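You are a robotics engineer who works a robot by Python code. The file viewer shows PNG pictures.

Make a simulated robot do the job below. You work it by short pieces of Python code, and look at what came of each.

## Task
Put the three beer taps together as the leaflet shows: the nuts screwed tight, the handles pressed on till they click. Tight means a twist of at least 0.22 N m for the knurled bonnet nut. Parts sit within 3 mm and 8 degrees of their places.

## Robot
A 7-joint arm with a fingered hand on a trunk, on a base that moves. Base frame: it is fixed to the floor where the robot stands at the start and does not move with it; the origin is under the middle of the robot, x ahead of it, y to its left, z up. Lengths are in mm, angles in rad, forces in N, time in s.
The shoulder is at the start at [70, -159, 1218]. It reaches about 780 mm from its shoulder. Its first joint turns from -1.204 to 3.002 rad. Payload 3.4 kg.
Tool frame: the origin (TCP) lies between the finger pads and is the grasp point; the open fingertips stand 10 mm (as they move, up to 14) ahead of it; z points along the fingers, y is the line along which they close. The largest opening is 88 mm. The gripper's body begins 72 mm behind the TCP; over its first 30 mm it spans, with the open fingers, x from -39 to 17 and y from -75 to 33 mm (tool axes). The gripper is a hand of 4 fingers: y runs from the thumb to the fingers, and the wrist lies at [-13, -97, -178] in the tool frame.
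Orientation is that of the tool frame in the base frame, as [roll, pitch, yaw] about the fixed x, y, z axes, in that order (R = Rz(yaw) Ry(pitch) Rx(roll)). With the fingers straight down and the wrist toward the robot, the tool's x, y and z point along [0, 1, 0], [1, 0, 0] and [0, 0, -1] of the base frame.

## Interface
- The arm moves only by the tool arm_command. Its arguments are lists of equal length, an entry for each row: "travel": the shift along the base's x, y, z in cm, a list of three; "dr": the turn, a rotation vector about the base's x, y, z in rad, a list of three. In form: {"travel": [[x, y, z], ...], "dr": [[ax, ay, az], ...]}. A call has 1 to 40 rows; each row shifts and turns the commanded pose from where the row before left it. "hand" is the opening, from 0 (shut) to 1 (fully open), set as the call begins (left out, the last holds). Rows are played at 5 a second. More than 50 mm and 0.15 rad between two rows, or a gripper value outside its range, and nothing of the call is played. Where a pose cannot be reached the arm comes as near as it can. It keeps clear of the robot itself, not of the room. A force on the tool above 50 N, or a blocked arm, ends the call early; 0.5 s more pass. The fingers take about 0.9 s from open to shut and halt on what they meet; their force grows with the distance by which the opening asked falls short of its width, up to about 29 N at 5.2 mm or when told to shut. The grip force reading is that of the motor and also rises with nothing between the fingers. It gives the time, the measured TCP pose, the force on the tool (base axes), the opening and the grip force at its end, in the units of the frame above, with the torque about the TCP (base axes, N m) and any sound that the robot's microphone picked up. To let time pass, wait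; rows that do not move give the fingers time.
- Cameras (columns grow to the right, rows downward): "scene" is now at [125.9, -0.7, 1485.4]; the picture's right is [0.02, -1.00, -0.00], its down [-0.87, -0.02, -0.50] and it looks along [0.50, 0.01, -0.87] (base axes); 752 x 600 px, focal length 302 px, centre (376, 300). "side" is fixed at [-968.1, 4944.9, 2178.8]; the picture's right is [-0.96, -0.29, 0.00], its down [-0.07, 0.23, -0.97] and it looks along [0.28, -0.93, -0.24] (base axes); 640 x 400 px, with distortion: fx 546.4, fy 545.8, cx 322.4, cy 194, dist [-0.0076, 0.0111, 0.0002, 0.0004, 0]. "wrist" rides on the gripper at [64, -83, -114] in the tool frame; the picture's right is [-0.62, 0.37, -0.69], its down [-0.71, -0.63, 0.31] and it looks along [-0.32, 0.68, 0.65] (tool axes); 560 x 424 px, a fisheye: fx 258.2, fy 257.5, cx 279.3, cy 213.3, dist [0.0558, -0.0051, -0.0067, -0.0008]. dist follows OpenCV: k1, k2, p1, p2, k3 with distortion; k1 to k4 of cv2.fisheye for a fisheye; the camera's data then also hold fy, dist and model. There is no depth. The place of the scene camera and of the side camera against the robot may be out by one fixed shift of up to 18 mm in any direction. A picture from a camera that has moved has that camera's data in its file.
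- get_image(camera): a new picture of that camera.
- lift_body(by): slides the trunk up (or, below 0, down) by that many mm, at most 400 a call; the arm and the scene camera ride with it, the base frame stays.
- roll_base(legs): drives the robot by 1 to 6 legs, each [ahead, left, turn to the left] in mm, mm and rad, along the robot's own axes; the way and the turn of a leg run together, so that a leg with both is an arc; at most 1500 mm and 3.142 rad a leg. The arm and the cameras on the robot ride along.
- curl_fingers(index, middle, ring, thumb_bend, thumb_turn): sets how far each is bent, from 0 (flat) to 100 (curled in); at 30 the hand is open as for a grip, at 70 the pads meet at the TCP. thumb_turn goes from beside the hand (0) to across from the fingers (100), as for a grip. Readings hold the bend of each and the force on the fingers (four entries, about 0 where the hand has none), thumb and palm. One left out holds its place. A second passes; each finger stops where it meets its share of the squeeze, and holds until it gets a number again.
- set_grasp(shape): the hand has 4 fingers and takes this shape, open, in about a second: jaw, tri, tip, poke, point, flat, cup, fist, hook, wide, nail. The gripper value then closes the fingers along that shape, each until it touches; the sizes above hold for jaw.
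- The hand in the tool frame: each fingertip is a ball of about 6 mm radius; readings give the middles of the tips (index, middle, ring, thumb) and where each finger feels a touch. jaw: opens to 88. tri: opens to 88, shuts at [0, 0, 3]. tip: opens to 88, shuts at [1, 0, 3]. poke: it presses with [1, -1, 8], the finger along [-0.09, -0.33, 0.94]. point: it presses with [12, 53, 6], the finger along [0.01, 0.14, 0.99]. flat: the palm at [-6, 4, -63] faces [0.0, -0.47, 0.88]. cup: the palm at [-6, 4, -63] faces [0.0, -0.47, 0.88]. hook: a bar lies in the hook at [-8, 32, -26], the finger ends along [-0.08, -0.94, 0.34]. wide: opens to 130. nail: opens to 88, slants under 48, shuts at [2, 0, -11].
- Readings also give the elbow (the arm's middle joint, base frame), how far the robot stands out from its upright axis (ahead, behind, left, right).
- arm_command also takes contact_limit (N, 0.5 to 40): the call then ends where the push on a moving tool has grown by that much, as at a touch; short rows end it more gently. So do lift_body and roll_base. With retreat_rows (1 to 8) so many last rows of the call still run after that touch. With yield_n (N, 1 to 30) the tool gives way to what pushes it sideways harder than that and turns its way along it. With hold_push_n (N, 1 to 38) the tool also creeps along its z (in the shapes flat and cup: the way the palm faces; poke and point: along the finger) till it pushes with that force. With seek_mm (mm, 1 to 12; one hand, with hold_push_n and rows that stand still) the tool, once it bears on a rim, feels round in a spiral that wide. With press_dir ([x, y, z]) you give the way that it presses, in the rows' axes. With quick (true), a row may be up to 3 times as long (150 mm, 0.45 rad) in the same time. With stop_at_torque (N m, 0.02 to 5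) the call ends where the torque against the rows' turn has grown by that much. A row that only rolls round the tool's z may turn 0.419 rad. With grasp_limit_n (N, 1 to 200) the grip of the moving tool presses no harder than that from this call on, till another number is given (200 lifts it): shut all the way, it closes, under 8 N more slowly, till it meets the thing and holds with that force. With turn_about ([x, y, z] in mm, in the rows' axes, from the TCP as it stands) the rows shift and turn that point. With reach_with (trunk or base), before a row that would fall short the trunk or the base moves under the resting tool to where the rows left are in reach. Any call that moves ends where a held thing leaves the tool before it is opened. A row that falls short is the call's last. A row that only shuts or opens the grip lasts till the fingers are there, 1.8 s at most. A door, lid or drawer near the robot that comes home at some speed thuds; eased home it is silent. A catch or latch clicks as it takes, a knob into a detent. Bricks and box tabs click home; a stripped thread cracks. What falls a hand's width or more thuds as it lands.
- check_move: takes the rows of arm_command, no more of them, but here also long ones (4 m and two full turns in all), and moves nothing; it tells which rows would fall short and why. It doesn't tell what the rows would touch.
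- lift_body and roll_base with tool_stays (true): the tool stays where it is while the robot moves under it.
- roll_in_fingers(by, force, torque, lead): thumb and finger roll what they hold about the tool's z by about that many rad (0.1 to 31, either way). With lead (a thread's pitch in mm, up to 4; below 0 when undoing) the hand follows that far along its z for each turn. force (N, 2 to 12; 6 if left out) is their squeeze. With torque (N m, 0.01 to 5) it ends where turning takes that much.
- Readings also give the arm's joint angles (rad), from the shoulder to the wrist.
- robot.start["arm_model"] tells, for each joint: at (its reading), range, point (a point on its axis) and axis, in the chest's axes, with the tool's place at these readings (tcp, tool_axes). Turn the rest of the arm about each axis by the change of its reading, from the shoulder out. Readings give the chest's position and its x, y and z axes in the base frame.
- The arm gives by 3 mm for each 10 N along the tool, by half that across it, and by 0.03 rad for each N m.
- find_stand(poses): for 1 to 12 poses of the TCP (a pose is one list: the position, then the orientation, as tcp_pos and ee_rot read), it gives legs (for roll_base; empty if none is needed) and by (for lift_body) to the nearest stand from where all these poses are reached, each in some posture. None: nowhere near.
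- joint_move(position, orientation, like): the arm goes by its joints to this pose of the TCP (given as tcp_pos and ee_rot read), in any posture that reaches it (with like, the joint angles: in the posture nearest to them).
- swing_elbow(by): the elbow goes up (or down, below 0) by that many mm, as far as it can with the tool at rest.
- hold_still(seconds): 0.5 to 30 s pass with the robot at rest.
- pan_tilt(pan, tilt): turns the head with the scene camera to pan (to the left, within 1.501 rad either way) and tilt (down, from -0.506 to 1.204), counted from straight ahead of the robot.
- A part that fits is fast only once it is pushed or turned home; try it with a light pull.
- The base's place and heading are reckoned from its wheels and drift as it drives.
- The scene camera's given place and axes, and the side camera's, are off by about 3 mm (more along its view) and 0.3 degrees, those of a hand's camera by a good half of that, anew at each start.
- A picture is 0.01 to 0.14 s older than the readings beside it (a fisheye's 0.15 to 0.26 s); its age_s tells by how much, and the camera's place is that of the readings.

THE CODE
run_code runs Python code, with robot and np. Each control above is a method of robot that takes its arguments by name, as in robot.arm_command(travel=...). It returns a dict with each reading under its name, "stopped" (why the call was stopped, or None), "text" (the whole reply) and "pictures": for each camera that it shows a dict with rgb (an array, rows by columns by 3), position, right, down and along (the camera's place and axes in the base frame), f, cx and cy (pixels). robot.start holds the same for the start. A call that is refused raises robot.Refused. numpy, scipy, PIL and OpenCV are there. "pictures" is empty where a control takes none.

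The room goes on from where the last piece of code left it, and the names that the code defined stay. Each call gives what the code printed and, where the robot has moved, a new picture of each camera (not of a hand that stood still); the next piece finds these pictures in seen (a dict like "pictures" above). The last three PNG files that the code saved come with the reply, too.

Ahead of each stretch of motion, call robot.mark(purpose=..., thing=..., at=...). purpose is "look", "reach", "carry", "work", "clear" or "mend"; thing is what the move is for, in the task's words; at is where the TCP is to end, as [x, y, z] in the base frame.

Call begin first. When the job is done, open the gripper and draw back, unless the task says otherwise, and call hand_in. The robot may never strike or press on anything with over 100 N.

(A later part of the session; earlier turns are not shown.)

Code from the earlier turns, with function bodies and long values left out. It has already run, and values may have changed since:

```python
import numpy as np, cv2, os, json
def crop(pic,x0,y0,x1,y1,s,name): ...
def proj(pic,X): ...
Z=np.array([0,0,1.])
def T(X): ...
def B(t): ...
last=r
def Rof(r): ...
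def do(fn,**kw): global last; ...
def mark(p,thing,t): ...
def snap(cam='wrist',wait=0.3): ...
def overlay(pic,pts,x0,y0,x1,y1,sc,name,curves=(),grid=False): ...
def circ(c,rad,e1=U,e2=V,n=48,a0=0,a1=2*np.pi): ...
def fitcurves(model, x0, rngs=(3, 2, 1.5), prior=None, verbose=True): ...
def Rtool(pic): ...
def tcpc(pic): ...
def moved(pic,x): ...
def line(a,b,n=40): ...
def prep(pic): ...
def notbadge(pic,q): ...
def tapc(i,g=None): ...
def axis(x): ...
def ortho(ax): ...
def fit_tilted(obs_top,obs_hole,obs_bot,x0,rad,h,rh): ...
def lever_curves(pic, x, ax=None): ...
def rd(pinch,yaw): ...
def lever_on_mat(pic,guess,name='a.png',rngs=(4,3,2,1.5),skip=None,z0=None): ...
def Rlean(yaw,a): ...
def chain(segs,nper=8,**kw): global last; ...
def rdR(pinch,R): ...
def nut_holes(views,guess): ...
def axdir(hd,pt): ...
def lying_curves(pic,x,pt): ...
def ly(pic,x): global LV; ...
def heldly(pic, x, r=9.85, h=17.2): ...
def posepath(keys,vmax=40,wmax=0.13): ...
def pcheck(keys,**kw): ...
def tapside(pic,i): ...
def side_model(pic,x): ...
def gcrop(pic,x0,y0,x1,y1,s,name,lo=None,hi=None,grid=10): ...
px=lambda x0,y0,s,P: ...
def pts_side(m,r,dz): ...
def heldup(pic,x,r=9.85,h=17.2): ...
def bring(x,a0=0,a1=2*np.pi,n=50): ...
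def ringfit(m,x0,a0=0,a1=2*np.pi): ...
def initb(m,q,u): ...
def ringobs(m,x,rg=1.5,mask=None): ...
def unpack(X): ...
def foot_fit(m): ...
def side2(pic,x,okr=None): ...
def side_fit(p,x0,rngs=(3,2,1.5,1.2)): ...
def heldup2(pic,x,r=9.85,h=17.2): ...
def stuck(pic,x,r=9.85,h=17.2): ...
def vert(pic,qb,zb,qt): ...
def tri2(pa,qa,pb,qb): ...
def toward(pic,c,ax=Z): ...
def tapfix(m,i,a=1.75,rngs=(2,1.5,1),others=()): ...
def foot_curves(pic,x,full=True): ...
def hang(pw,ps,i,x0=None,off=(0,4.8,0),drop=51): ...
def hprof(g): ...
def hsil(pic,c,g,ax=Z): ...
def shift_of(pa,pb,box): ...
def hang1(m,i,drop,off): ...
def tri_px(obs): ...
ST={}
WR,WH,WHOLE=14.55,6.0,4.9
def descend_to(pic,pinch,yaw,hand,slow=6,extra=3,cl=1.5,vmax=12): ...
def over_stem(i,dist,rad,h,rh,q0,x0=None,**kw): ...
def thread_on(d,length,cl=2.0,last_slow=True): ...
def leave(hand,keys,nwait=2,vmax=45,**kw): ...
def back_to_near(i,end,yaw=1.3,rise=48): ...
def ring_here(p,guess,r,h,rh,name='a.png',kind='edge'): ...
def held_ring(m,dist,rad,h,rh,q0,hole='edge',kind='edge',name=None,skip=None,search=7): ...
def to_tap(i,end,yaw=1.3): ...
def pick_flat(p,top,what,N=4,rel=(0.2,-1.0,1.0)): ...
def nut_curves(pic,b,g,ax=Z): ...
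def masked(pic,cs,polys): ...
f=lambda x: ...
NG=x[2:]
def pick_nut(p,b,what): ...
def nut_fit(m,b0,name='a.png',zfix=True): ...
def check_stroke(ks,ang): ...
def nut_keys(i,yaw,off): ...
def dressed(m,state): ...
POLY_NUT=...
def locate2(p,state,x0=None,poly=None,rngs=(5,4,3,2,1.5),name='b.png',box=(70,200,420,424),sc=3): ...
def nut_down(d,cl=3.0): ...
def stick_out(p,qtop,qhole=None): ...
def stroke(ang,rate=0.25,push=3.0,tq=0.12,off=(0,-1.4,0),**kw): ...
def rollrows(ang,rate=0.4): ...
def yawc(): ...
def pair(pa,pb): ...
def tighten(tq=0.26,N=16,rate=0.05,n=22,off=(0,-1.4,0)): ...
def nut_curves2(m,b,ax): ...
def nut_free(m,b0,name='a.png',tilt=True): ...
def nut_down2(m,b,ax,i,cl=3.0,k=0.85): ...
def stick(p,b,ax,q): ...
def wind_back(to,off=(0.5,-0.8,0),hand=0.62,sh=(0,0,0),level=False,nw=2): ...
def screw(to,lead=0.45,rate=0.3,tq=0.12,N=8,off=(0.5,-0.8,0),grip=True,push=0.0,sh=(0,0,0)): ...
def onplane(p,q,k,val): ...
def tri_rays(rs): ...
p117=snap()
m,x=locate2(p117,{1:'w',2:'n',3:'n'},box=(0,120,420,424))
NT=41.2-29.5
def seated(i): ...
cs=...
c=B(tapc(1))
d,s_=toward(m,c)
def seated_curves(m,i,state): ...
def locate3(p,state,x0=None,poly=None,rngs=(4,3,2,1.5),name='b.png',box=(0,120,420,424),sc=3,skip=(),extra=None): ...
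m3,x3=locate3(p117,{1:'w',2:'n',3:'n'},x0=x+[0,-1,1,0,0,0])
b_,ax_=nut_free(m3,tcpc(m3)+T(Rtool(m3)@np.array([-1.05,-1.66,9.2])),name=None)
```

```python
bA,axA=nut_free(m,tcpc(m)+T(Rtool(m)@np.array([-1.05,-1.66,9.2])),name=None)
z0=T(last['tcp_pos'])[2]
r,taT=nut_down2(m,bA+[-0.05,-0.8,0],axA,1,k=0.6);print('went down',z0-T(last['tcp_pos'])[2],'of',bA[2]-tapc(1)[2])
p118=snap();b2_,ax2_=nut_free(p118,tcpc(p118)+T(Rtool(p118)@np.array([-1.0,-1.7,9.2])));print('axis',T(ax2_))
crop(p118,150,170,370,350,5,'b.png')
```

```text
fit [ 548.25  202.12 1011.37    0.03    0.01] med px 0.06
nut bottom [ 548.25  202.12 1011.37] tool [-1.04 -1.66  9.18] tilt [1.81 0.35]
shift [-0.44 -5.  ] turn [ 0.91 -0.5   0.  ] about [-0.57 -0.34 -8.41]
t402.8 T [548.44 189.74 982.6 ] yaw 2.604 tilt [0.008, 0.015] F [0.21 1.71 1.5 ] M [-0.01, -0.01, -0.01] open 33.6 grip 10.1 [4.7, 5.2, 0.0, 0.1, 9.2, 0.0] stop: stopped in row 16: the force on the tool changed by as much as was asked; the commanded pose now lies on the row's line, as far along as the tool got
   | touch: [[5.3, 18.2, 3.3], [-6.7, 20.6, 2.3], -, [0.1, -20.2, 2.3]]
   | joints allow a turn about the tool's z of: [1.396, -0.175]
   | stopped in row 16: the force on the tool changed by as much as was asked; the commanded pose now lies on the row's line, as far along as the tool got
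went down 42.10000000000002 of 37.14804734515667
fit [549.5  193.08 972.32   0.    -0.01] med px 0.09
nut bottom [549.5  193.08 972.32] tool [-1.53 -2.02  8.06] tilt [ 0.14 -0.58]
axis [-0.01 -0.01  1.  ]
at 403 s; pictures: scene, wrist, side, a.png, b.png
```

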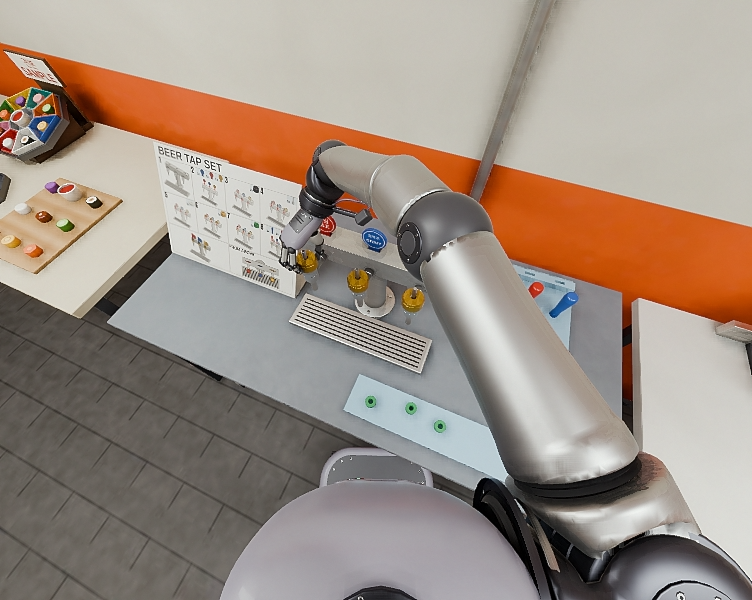

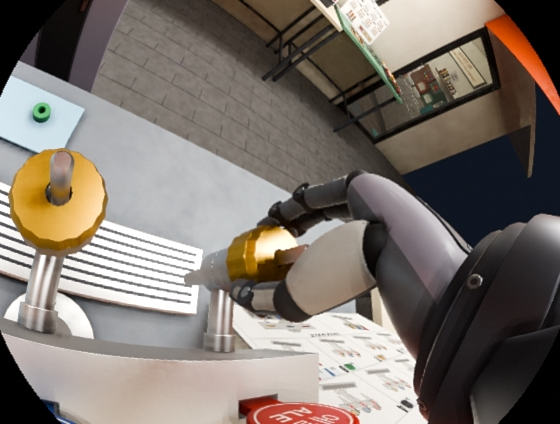

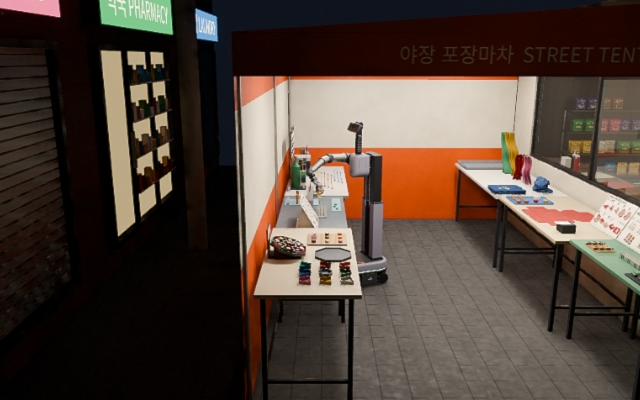

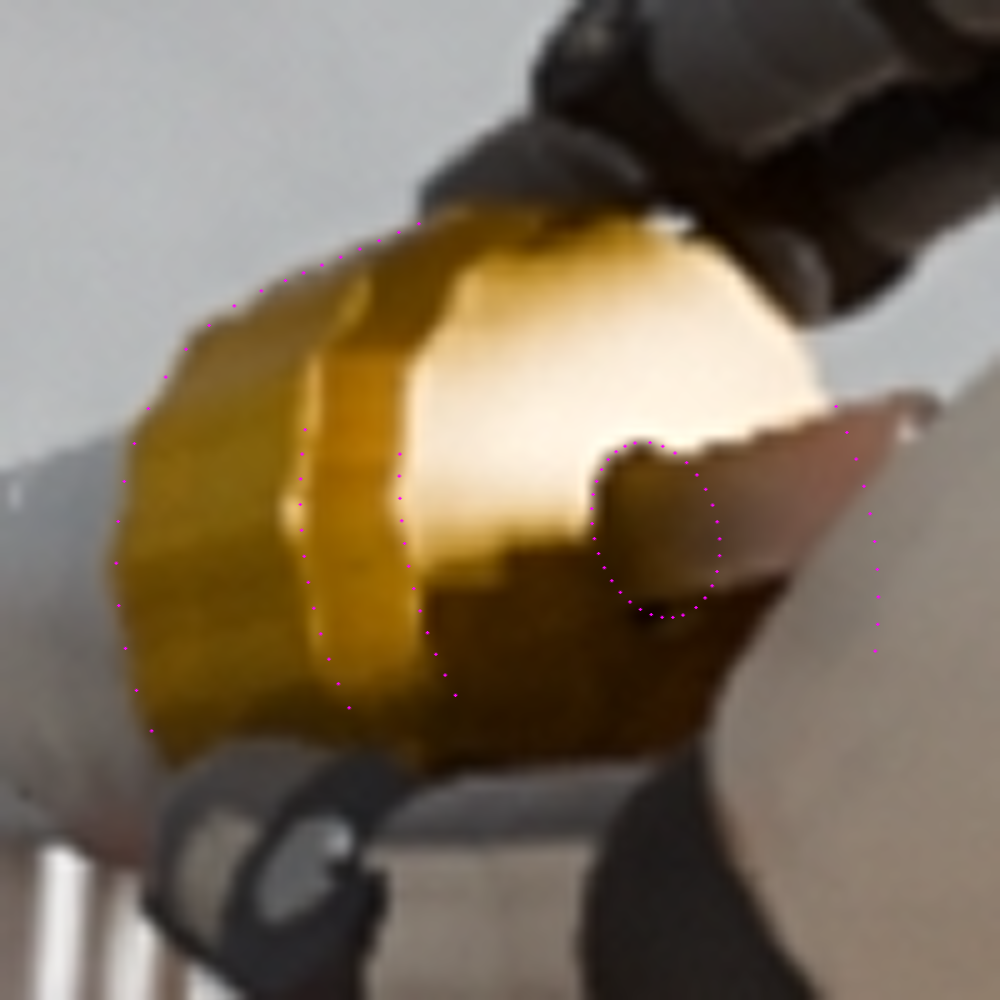

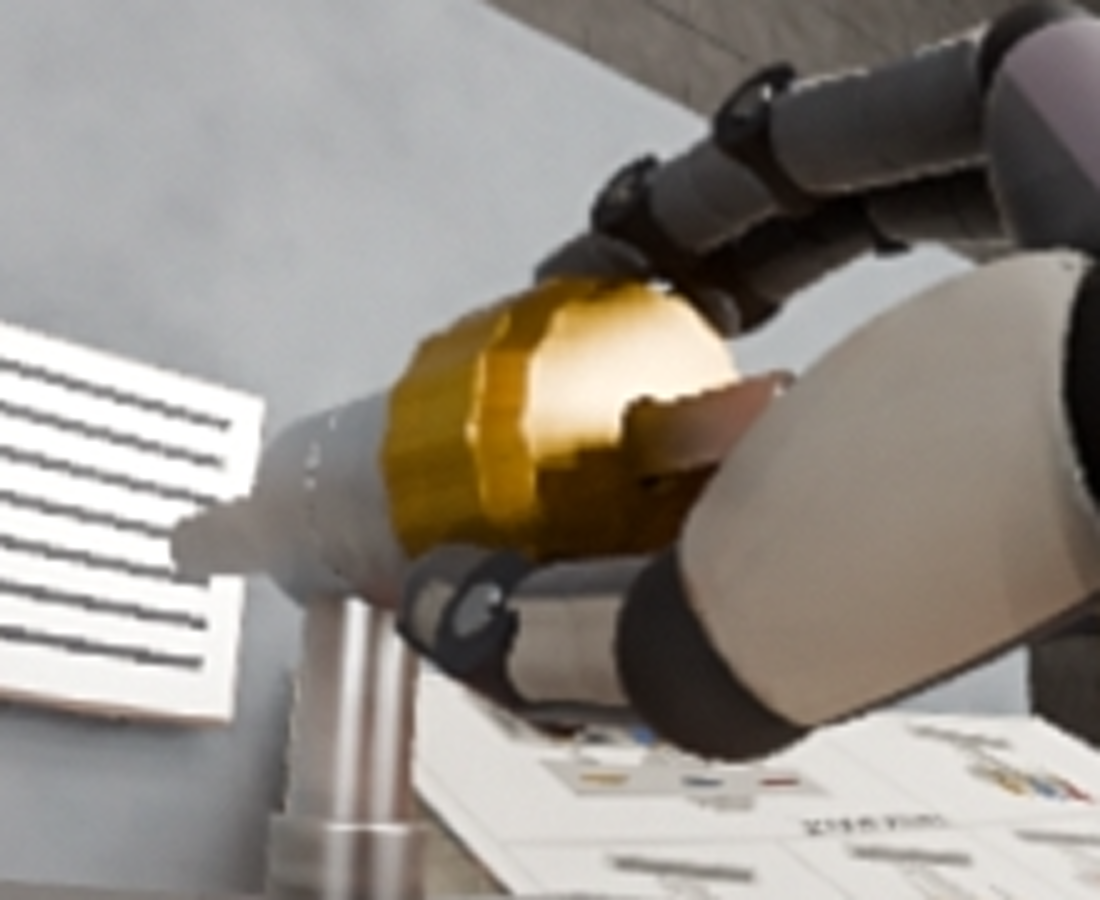

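```python
print('stick',stick(p118,b2_,ax2_,px(215,205,10,(935,450))))
for to in (-0.6,-0.8,-1.0,-1.2,-1.4):
    w=rollrows(yawc()-to,0.3);tr=[[0,0,0]]*len(w);dr=[[0,0,-float(a)] for a in w]
    t=robot.check_move(travel=tr,dr=dr)['text'];print(to,t[:120])
    for bk in (2.6,2.75):
        w2=rollrows(bk-to,0.4);t=robot.check_move(travel=tr+[[0,0,0]]*len(w2),dr=dr+[[0,0,float(a)] for a in w2])['text'];print('    back',bk,t[:100].split('\n')[0])
```

```text
stick [-0.34 -0.13 20.42]
-0.6 every row is in reach
fingertips at the last pose, as now bent (base frame): [[493.0, 345.0, 977.0], [490.0, 330.0, 979.
    back 2.6 every row is in reach
    back 2.75 every row is in reach
-0.8 every row is in reach
fingertips at the last pose, as now bent (base frame): [[492.0, 340.0, 977.0], [487.0, 326.0, 979.
    back 2.6 every row is in reach
    back 2.75 every row is in reach
-1.0 would fall short: row 13 (row 13: joint 2 at its end (1 is at the shoulder); short by 0.0 mm and 0.209 rad; no clear pos
    back 2.6 would fall short: row 13, 14 (row 13: joint 2 at its end (1 is at the shoulder); short by 0.0 mm and
    back 2.75 would fall short: row 13, 14 (row 13: joint 2 at its end (1 is at the shoulder); short by 0.0 mm and
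-1.2 would fall short: row 13, 14 (row 13: joint 2 at its end (1 is at the shoulder); short by 3.0 mm and 0.175 rad; no clear
    back 2.6 would fall short: row 13, 14, 15, 16 (row 13: joint 2 at its end (1 is at the shoulder); short by 3.
    back 2.75 would fall short: row 13, 14, 15, 16 (row 13: joint 2 at its end (1 is at the shoulder); short by 3.
-1.4 would fall short: row 13, 14, 15 (row 13: joint 2 at its end (1 is at the shoulder); short by 1.0 mm and 0.122 rad; no c
    back 2.6 would fall short: row 13, 14, 15, 16, 17 (row 13: joint 2 at its end (1 is at the shoulder); short b
    back 2.75 would fall short: row 13, 14, 15, 16, 17 (row 13: joint 2 at its end (1 is at the shoulder); short b
at 403 s; pictures: scene, wrist, side
```

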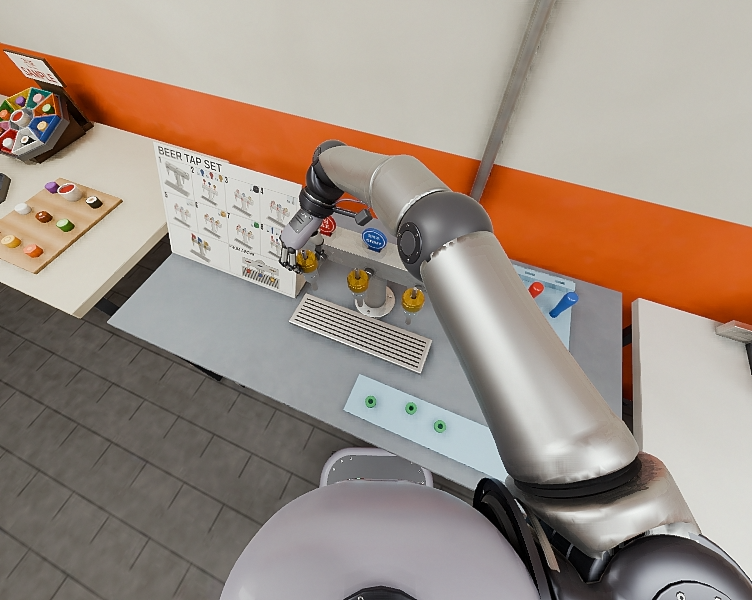

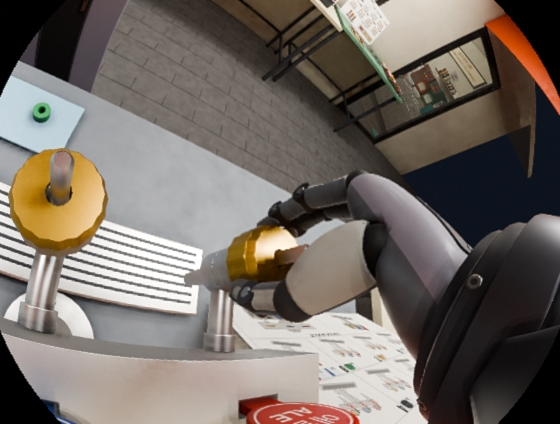

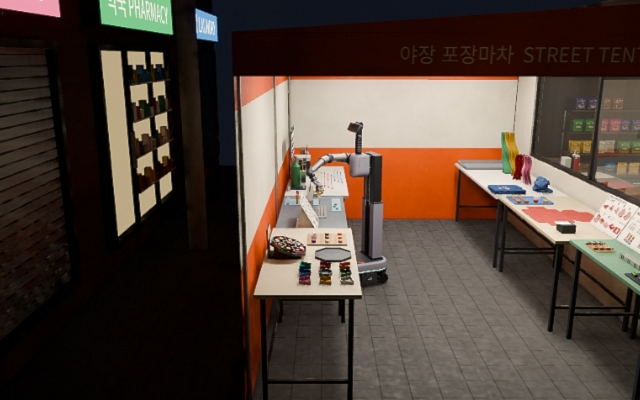

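```python
mark('work','third bonnet nut on tap 1',T(last['tcp_pos'])+[0,0,-8])
r=screw(-0.7,off=(-2.3,-0.5,10),grip=False,push=1.2,rate=0.27,N=10)
p119=snap();b3_,ax3_=nut_free(p119,tcpc(p119)+T(Rtool(p119)@np.array([-1.3,-1.9,8.3])));print('axis',T(ax3_))
```

```text
t407.5 T [553.38 195.66 981.2 ] yaw -0.704 tilt [-0.014, -0.008] F [0.05 2.91 1.9 ] M [0.0, 0.03, 0.03] open 34.7 grip 10.0 [5.5, 4.0, 0.1, 0.0, 9.7, 0.1] stop: None
   | touch: [[5.2, 17.4, 3.5], [-6.8, 18.9, 2.2], -, [0.2, -21.2, 1.9]]
   | joints allow a turn about the tool's z of: [0.0, -3.316]
turned 3.31 sank 1.4 [ 431.  -37. 1214.]
fit [551.16 193.04 969.06  -0.01  -0.01] med px 0.15
nut bottom [551.16 193.04 969.06] tool [-2.88 -2.2   9.69] tilt [-0.53 -0.7 ]
axis [0.03 0.01 1.  ]
at 408 s; pictures: scene, wrist, side, a.png
```

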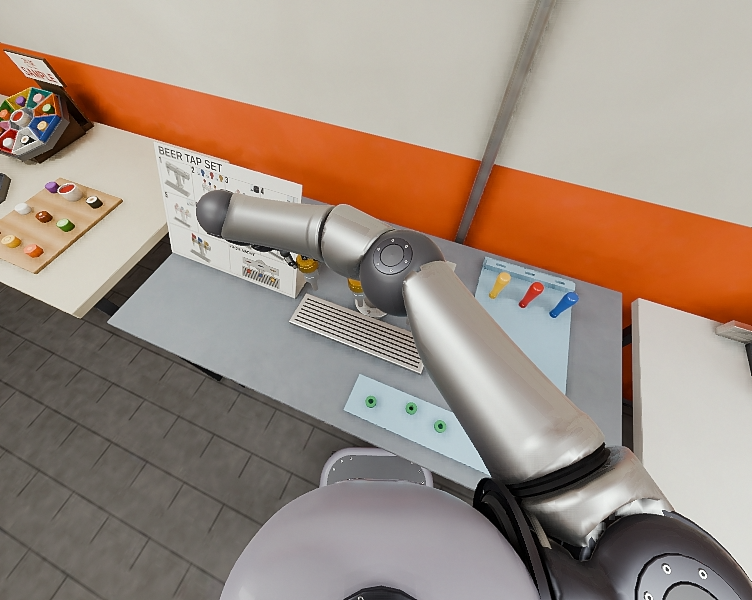

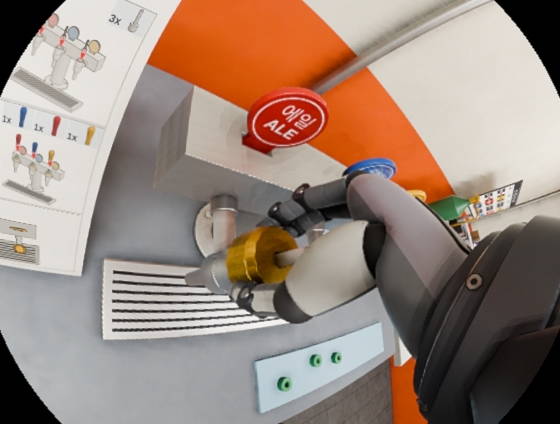

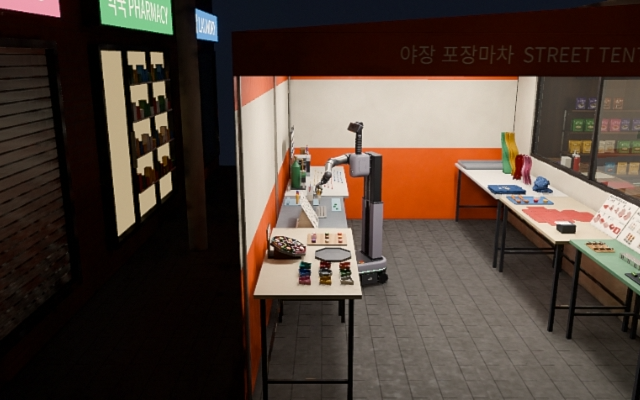

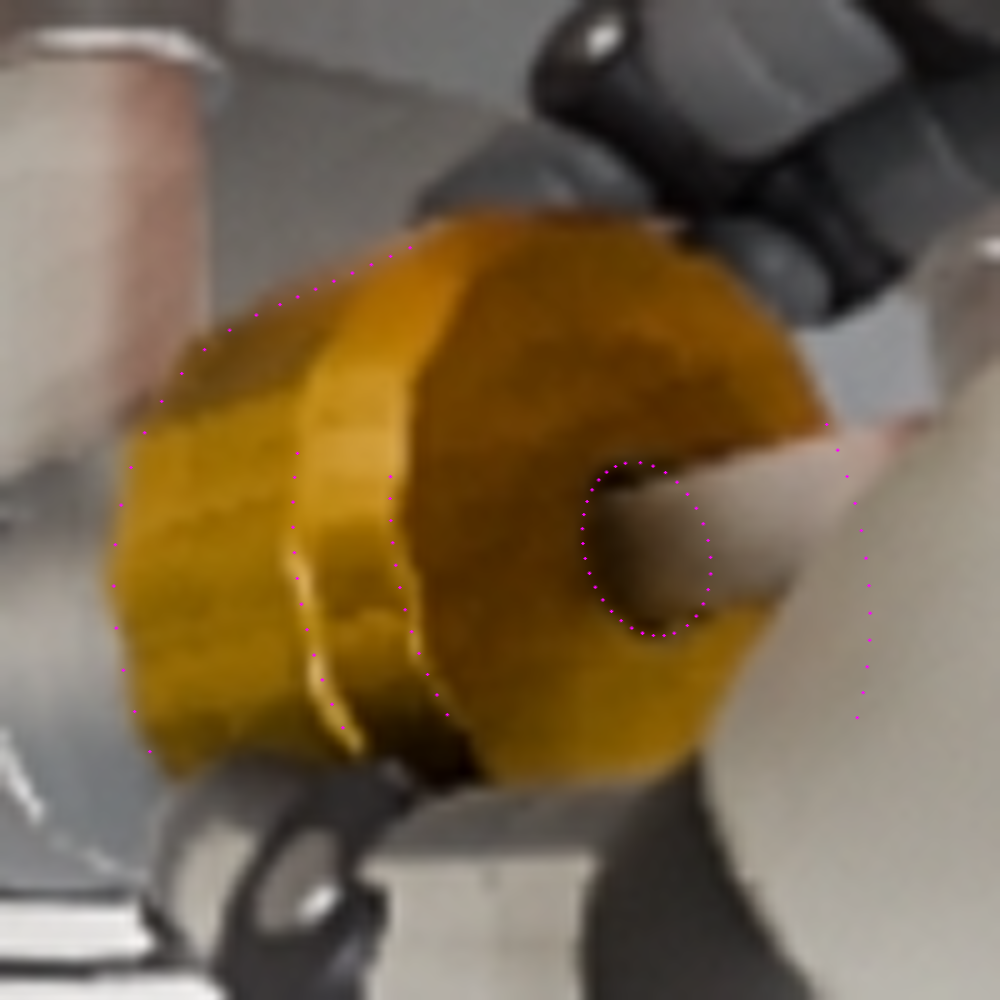

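```python
wind_back(2.7,sh=(-1.8,-1.6,0),off=(-0.8,-0.6,0),level=True)
p120=snap();b4_,ax4_=nut_free(p120,tcpc(p120)+T(Rtool(p120)@np.array([0.3,-1.8,9.5])),name=None,tilt=False)
r=screw(-0.7,off=(-0.8,-0.6,0))
p121=snap();pair(p120,p121);nut_free(p121,tcpc(p121)+T(Rtool(p121)@np.array([0.3,-1.5,10.])),name=None,tilt=False)
```

```text
t412.6 T [548.24 192.52 980.1 ] yaw 2.702 tilt [-0.003, 0.002] F [ 0.57 -0.18  0.3 ] M [-0.02, -0.02, 0.0] open 54.7 grip 0.1 [0.1, 0.1, 0.1, 0.1, 0.1, 0.1] stop: None
   | joints allow a turn about the tool's z of: [1.222, 0.0]
fit [548.97 192.03 970.66  -0.     0.  ] med px 0.12
nut bottom [548.97 192.03 970.66] tool [ 0.31 -3.37  5.92] tilt [-0.  0.]
t417.1 T [553.2  194.04 978.8 ] yaw -0.702 tilt [-0.003, -0.001] F [4.28 4.76 0.7 ] M [-0.01, 0.01, 0.0] open 34.0 grip 8.1 [4.2, 3.1, 0.0, 0.0, 7.5, 0.0] stop: None
   | touch: [[7.9, 17.5, 2.6], [-5.7, 19.4, 3.3], -, [0.0, -22.3, 1.6]]
   | joints allow a turn about the tool's z of: [0.0, -3.316]
turned 3.40 sank 1.3 [ 433.  -38. 1226.]
fit [551.21 195.67 968.87   0.     0.  ] med px 0.19
nut bottom [551.21 195.67 968.87] tool [ 0.47 -3.19  6.55] tilt [0. 0.]
at 417 s; pictures: scene, wrist, side, a.png
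```

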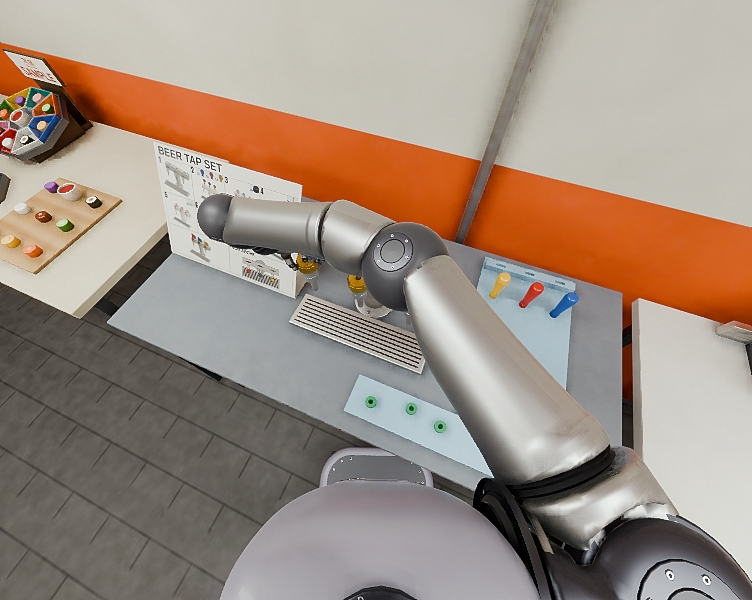

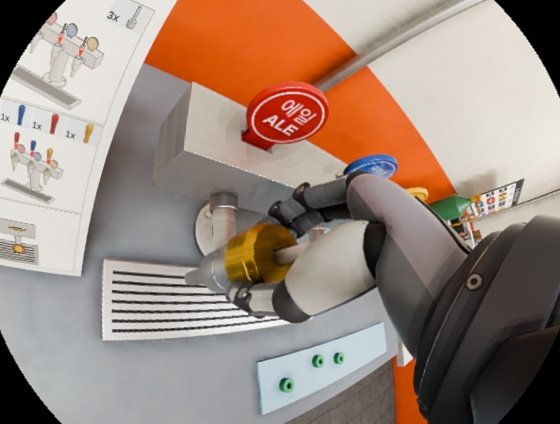

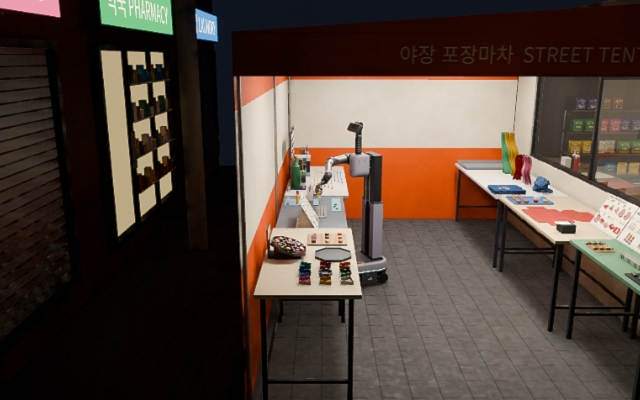

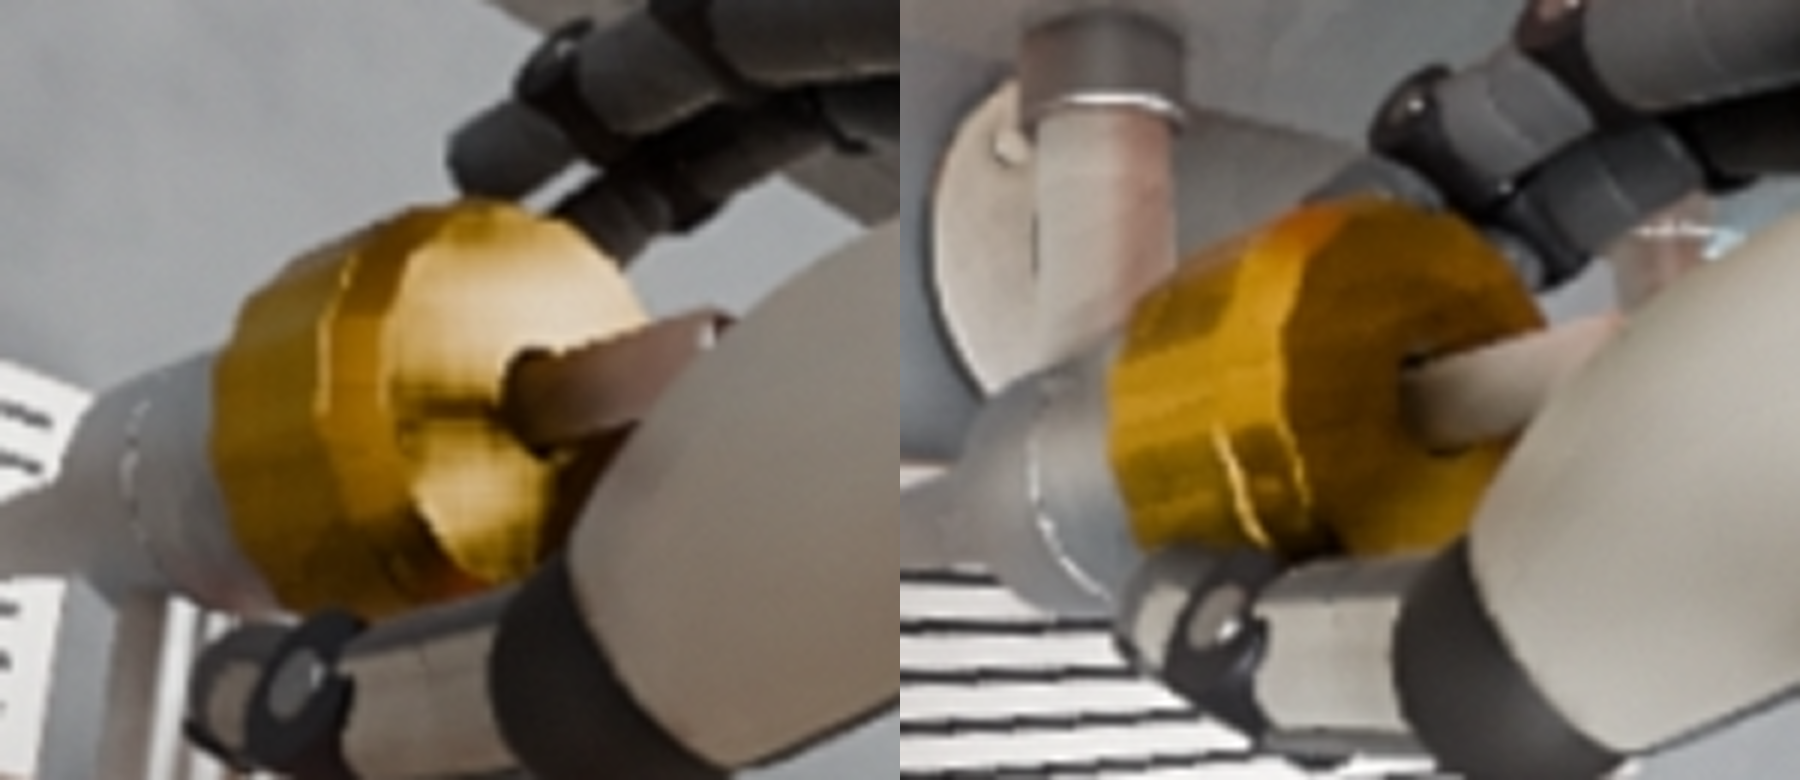

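```python
wind_back(2.7,sh=(0,0,2.2),off=(-0.8,-0.6,0))
r=screw(-0.7,off=(-1.6,-0.6,0),lead=0.4)
p122=snap()
if r['stopped'] is None and np.linalg.norm(r['contact_force'])<7:
    wind_back(2.7,sh=(0,0,0.3),off=(-1.6,-0.6,0));r=screw(-0.7,off=(-1.6,-0.6,0),lead=0.4);p123=snap();pair(p122,p123)
else:pair(p121,p122)
```

```text
Traceback (most recent call last):
  File "code204", line 1, in <module>
    wind_back(2.7,sh=(0,0,2.2),off=(-0.8,-0.6,0))
    ~~~~~~~~~^^^^^^^^^^^^^^^^^^^^^^^^^^^^^^^^^^^^
  File "code187", line 10, in wind_back
    return do('arm_command',travel=tr,dr=dr,hand=hand,turn_about=(R@np.array(off,float)).tolist())
  File "code12", line 16, in do
    r=getattr(robot,fn)(**kw);last=r;LOG.append((fn,kw,{k:v for k,v in r.items() if k!='pictures'}));brief(r);return r
Refused: row 3 steps farther than a row can; nothing moved
at 417 s; pictures: scene, wrist, side
```

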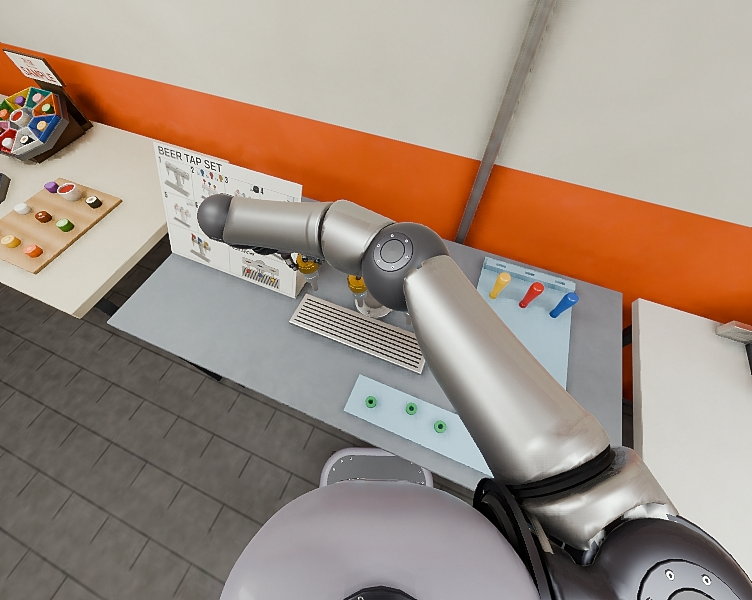

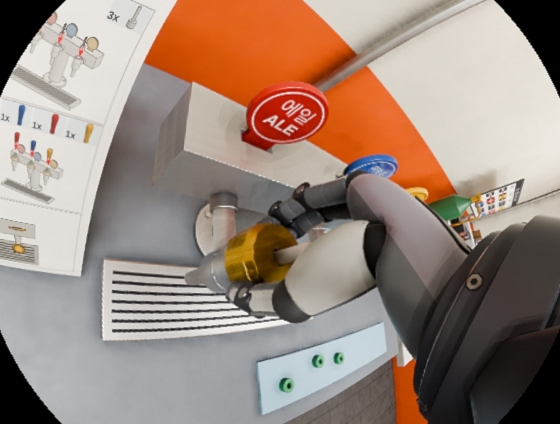

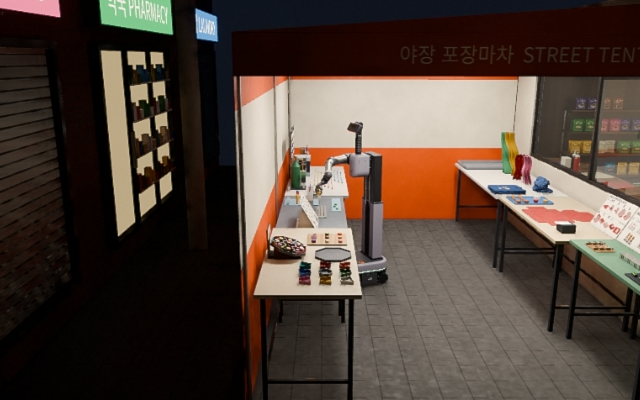

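```python
def wind_back(to,off=(0.5,-0.8,0),hand=0.62,sh=(0,0,0),nw=2):
    R=Rof(last);w=rollrows(to-yawc(),0.4);dr=[[0,0,0]]*nw+[[0,0,float(a)] for a in w]
    tr=[[0,0,0]]*nw+[(B(np.array(sh,float))/10/len(w)).tolist()]*len(w)
    t=robot.check_move(travel=tr,dr=dr)['text']
    if not t.startswith('every row'):print(t);raise RuntimeError('check')
    return do('arm_command',travel=tr,dr=dr,hand=hand,turn_about=(R@np.array(off,float)).tolist())
wind_back(2.7,sh=(0,0,2.2),off=(-0.8,-0.6,0))
r=screw(-0.7,off=(-1.6,-0.6,0),lead=0.4)
p122=snap()
if r['stopped'] is None and np.linalg.norm(r['contact_force'])<7:
    wind_back(2.7,sh=(0,0,0.3),off=(-1.6,-0.6,0));r=screw(-0.7,off=(-1.6,-0.6,0),lead=0.4);p123=snap();pair(p122,p123)
else:pair(p121,p122)
```

```text
t421.8 T [549.   191.56 979.7 ] yaw 2.701 tilt [-0.001, 0.002] F [0.56 0.46 1.  ] M [0.01, -0.01, 0.03] open 56.5 grip 0.0 [0.1, 0.0, 0.0, 0.0, 0.0, 0.1] stop: None
   | joints allow a turn about the tool's z of: [1.222, 0.0]
t426.6 T [552.57 195.38 978.1 ] yaw -0.698 tilt [-0.003, -0.009] F [4.14 2.6  0.7 ] M [0.0, 0.01, 0.01] open 34.9 grip 7.7 [4.8, 4.0, 0.0, 0.1, 6.7, 0.1] stop: None
   | touch: [[5.2, 18.8, 3.0], [-7.3, 18.2, 2.4], -, [0.9, -21.7, 2.3]]
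   | joints allow a turn about the tool's z of: [0.0, -3.316]
turned 3.40 sank 1.6 [ 433.  -36. 1221.]
t431.9 T [547.49 192.12 978.8 ] yaw 2.698 tilt [0.001, 0.004] F [-1.07 -0.41  1.3 ] M [-0.02, -0.03, 0.0] open 55.6 grip 0.1 [0.0, 0.1, 0.0, 0.0, 0.0, 0.0] stop: None
   | joints allow a turn about the tool's z of: [1.222, 0.0]
t436.3 T [553.87 195.19 977.2 ] yaw -0.696 tilt [0.0, 0.003] F [2.49 0.28 0.1 ] M [0.0, -0.03, 0.04] open 33.5 grip 7.7 [4.1, 5.1, 0.1, 0.0, 6.3, 0.1] stop: None
   | touch: [[6.1, 16.8, 2.6], [-6.5, 17.9, 3.2], -, [-0.3, -21.5, 2.1]]
   | joints allow a turn about the tool's z of: [0.0, -3.316]
turned 3.39 sank 1.6 [ 431.  -36. 1218.]
at 436 s; pictures: scene, wrist, side, a.png
```

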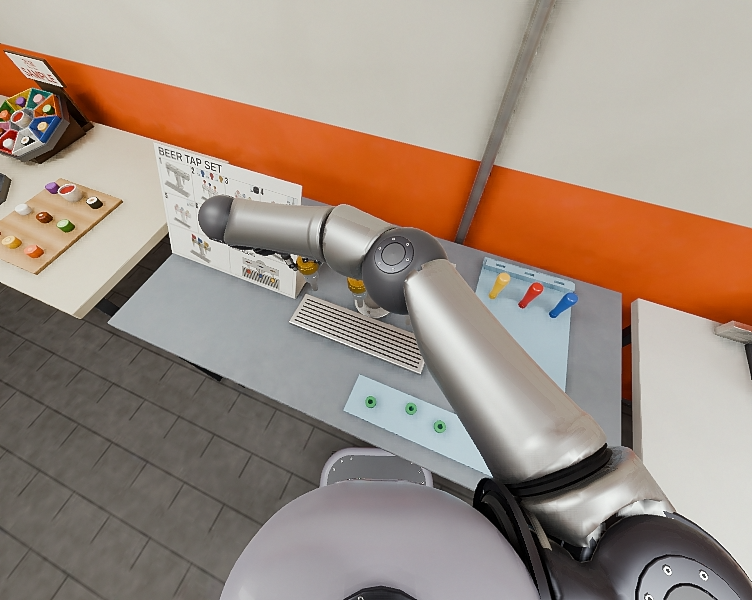

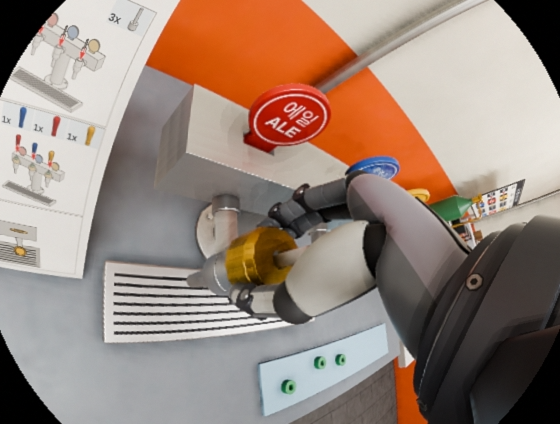

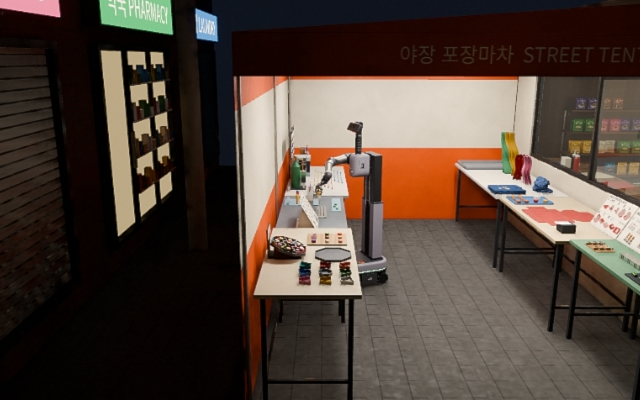

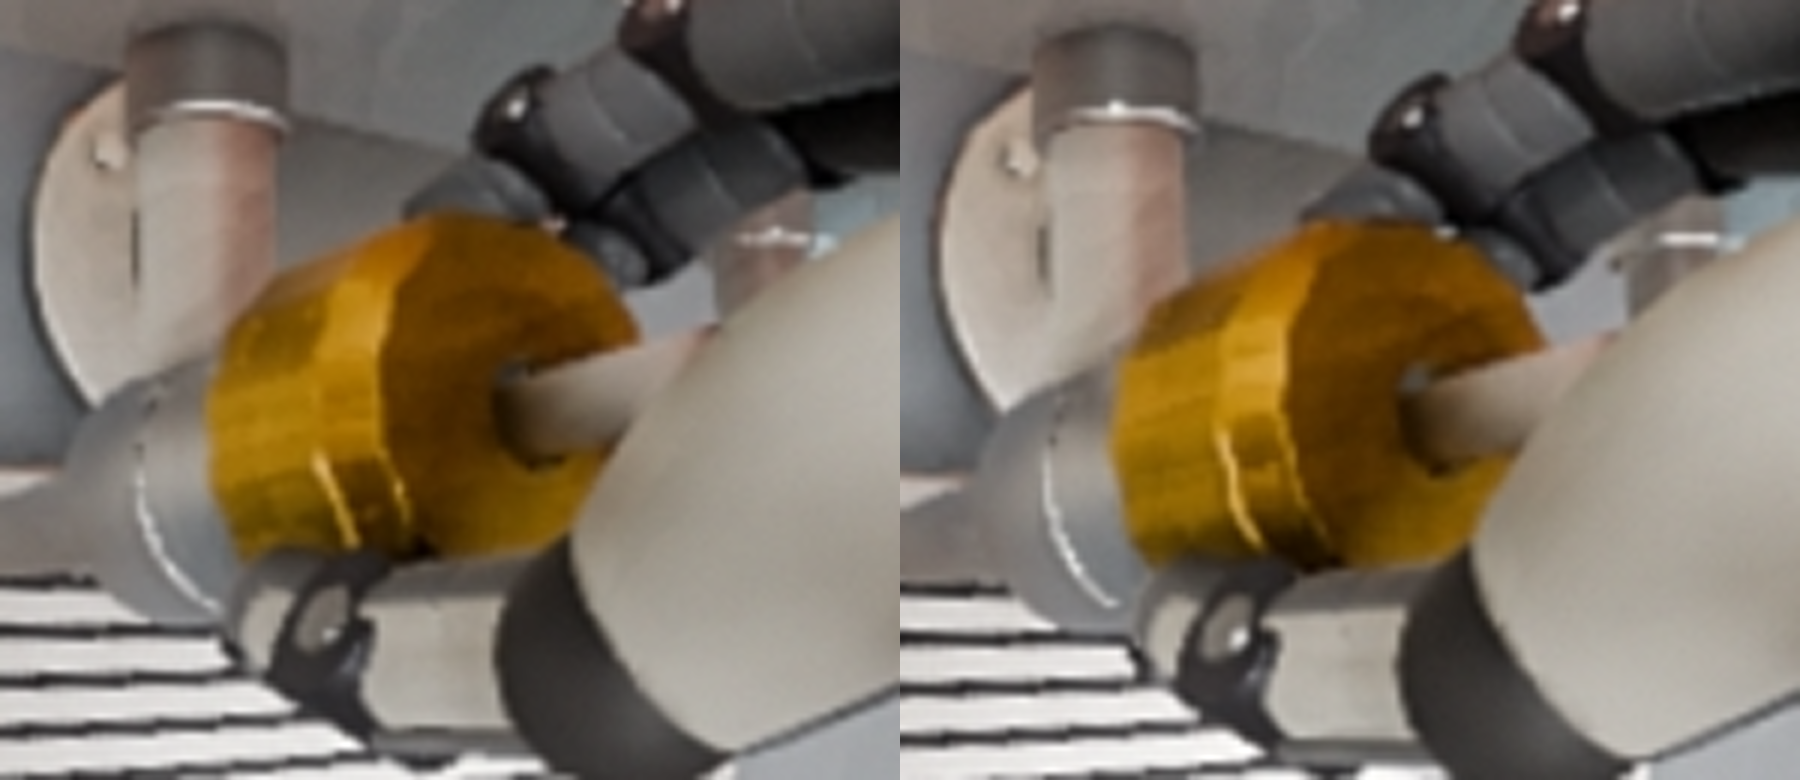

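```python
wind_back(2.7,sh=(0,0,1.0),off=(-1.6,-0.6,0));r=screw(-0.7,off=(-1.6,-0.6,0),lead=0.4,tq=0.15,N=10)
p124=snap()
if r['stopped'] is None:
    wind_back(2.7,sh=(0,0,0.5),off=(-1.6,-0.6,0));r=screw(-0.7,off=(-1.6,-0.6,0),lead=0.4,tq=0.16,N=10,rate=0.2)
p125=snap();pair(p124,p125)
```

```text
t440.4 T [548.24 192.84 978.6 ] yaw 2.694 tilt [-0.005, 0.003] F [-0.18 -0.57  0.4 ] M [-0.03, 0.01, -0.01] open 55.9 grip 0.0 [0.0, 0.0, 0.0, 0.1, 0.0, 0.1] stop: None
   | joints allow a turn about the tool's z of: [1.222, 0.0]
t444.9 T [552.07 193.76 977.3 ] yaw -0.697 tilt [-0.004, -0.006] F [1.8  0.08 1.5 ] M [0.02, 0.0, 0.05] open 34.6 grip 10.1 [6.5, 5.0, 0.0, 0.0, 9.1, 0.0] stop: None
   | touch: [[6.7, 18.2, 2.5], [-6.0, 19.3, 3.4], -, [1.2, -23.5, 1.7]]
   | joints allow a turn about the tool's z of: [0.0, -3.316]
turned 3.39 sank 1.3 [ 432.  -37. 1220.]
t449.1 T [549.07 192.16 978.6 ] yaw 2.711 tilt [-0.006, 0.004] F [0.18 0.26 0.1 ] M [0.0, -0.02, 0.01] open 55.7 grip 0.0 [0.1, 0.0, 0.0, 0.1, 0.1, 0.0] stop: None
   | joints allow a turn about the tool's z of: [1.222, 0.0]
t453.7 T [552.81 197.19 978.3 ] yaw 0.198 tilt [0.001, 0.007] F [-0.05  1.9   0.2 ] M [0.04, 0.03, 0.17] open 32.1 grip 10.0 [6.1, 5.6, 0.1, 0.0, 9.0, 0.0] stop: stopped in row 18: the torque grew by the amount asked; the commanded pose is now the measured one
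   | touch: [[5.8, 17.8, 3.7], [-7.2, 19.4, 4.2], -, [-0.5, -22.9, 4.0]]
   | joints allow a turn about the tool's z of: [0.873, -1.047]
   | stopped in row 18: the torque grew by the amount asked; the commanded pose is now the measured one
turned 2.51 sank 0.3 [ 472.  -96. 1285.]
at 454 s; pictures: scene, wrist, side, a.png
```

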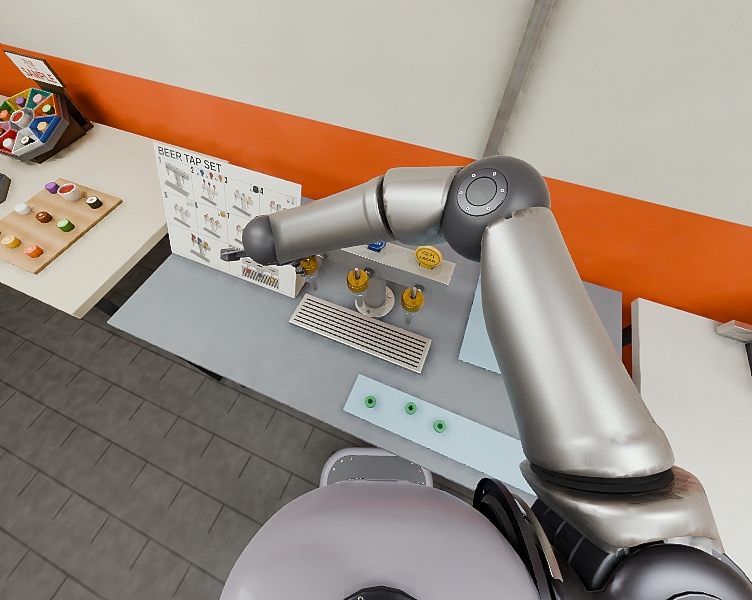

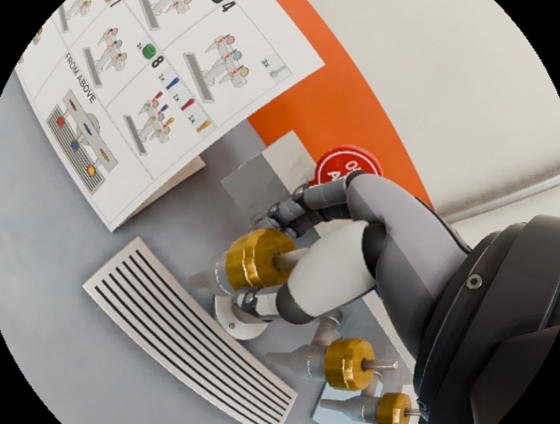

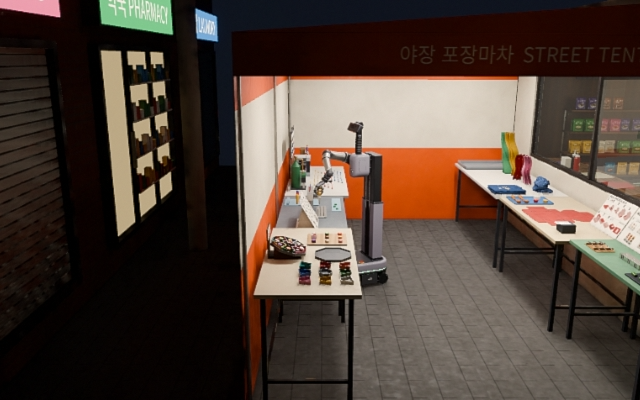

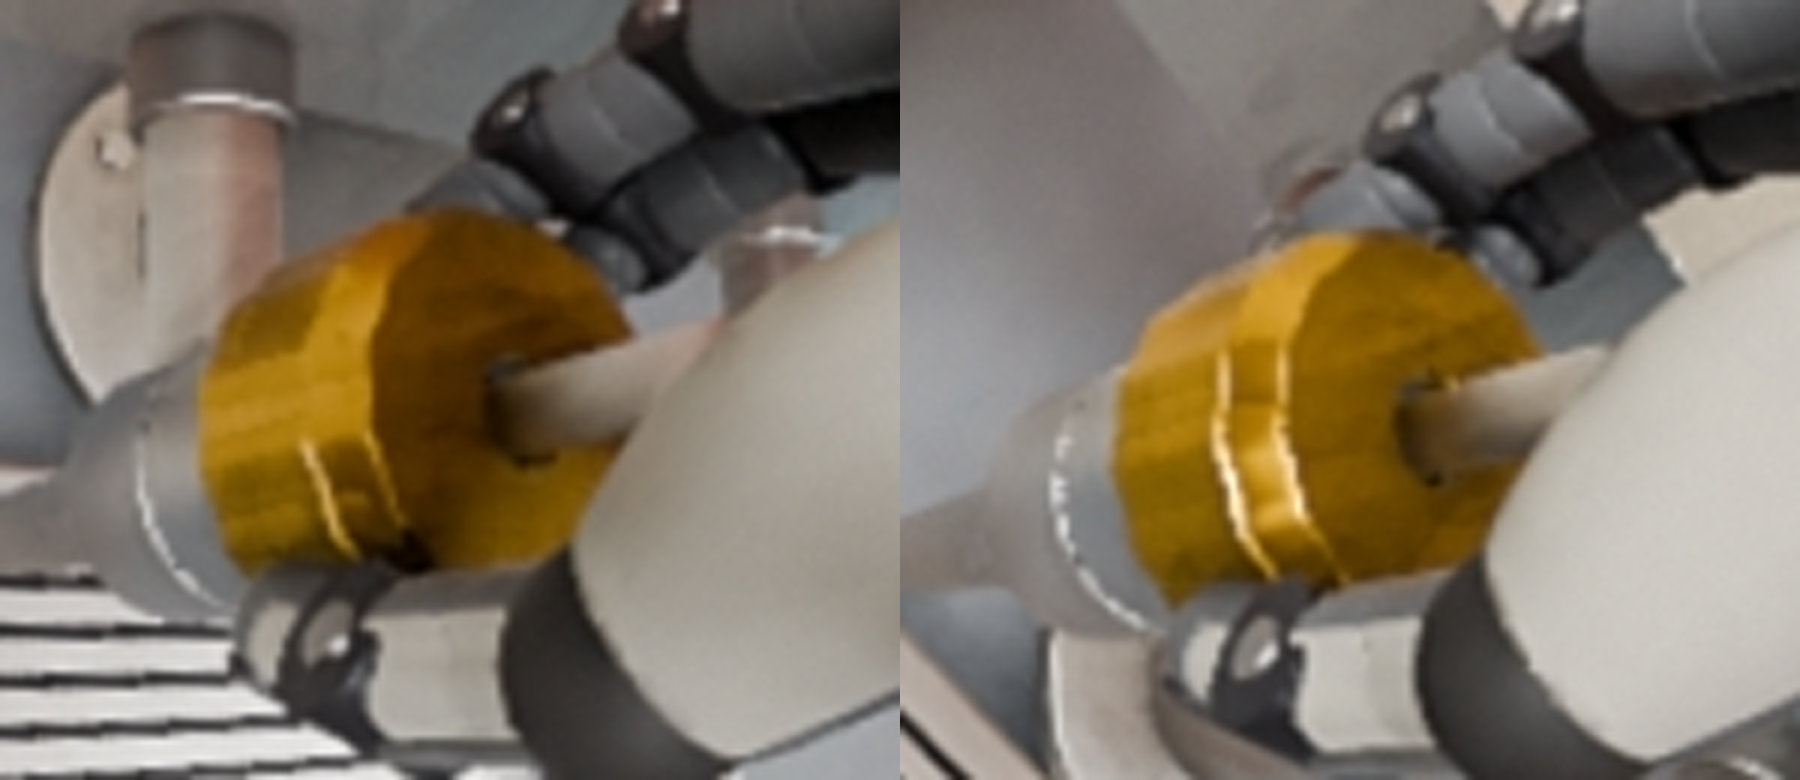

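```python
r=tighten(tq=0.16,n=12,off=(-1.6,-0.6,0))
print([l for l in r['text'].split('\n') if 'sound' in l or 'crack' in l or 'click' in l])
```

```text
t455.2 T [551.2  199.46 977.9 ] yaw 0.109 tilt [-0.001, 0.004] F [-0.44  1.29  0.1 ] M [0.02, -0.02, 0.33] open 31.1 grip 16.1 [8.5, 8.9, 0.0, 0.1, 15.0, 0.1] stop: stopped in row 5: the torque grew by the amount asked; the commanded pose is now the measured one
   | touch: [[5.2, 17.5, 3.2], [-7.4, 18.5, 2.9], -, [-1.8, -22.1, 1.9]]
   | joints allow a turn about the tool's z of: [0.698, -1.222]
   | stopped in row 5: the torque grew by the amount asked; the commanded pose is now the measured one
turned 0.09 from torque 0.17
[]
at 455 s; pictures: scene, wrist, side
```

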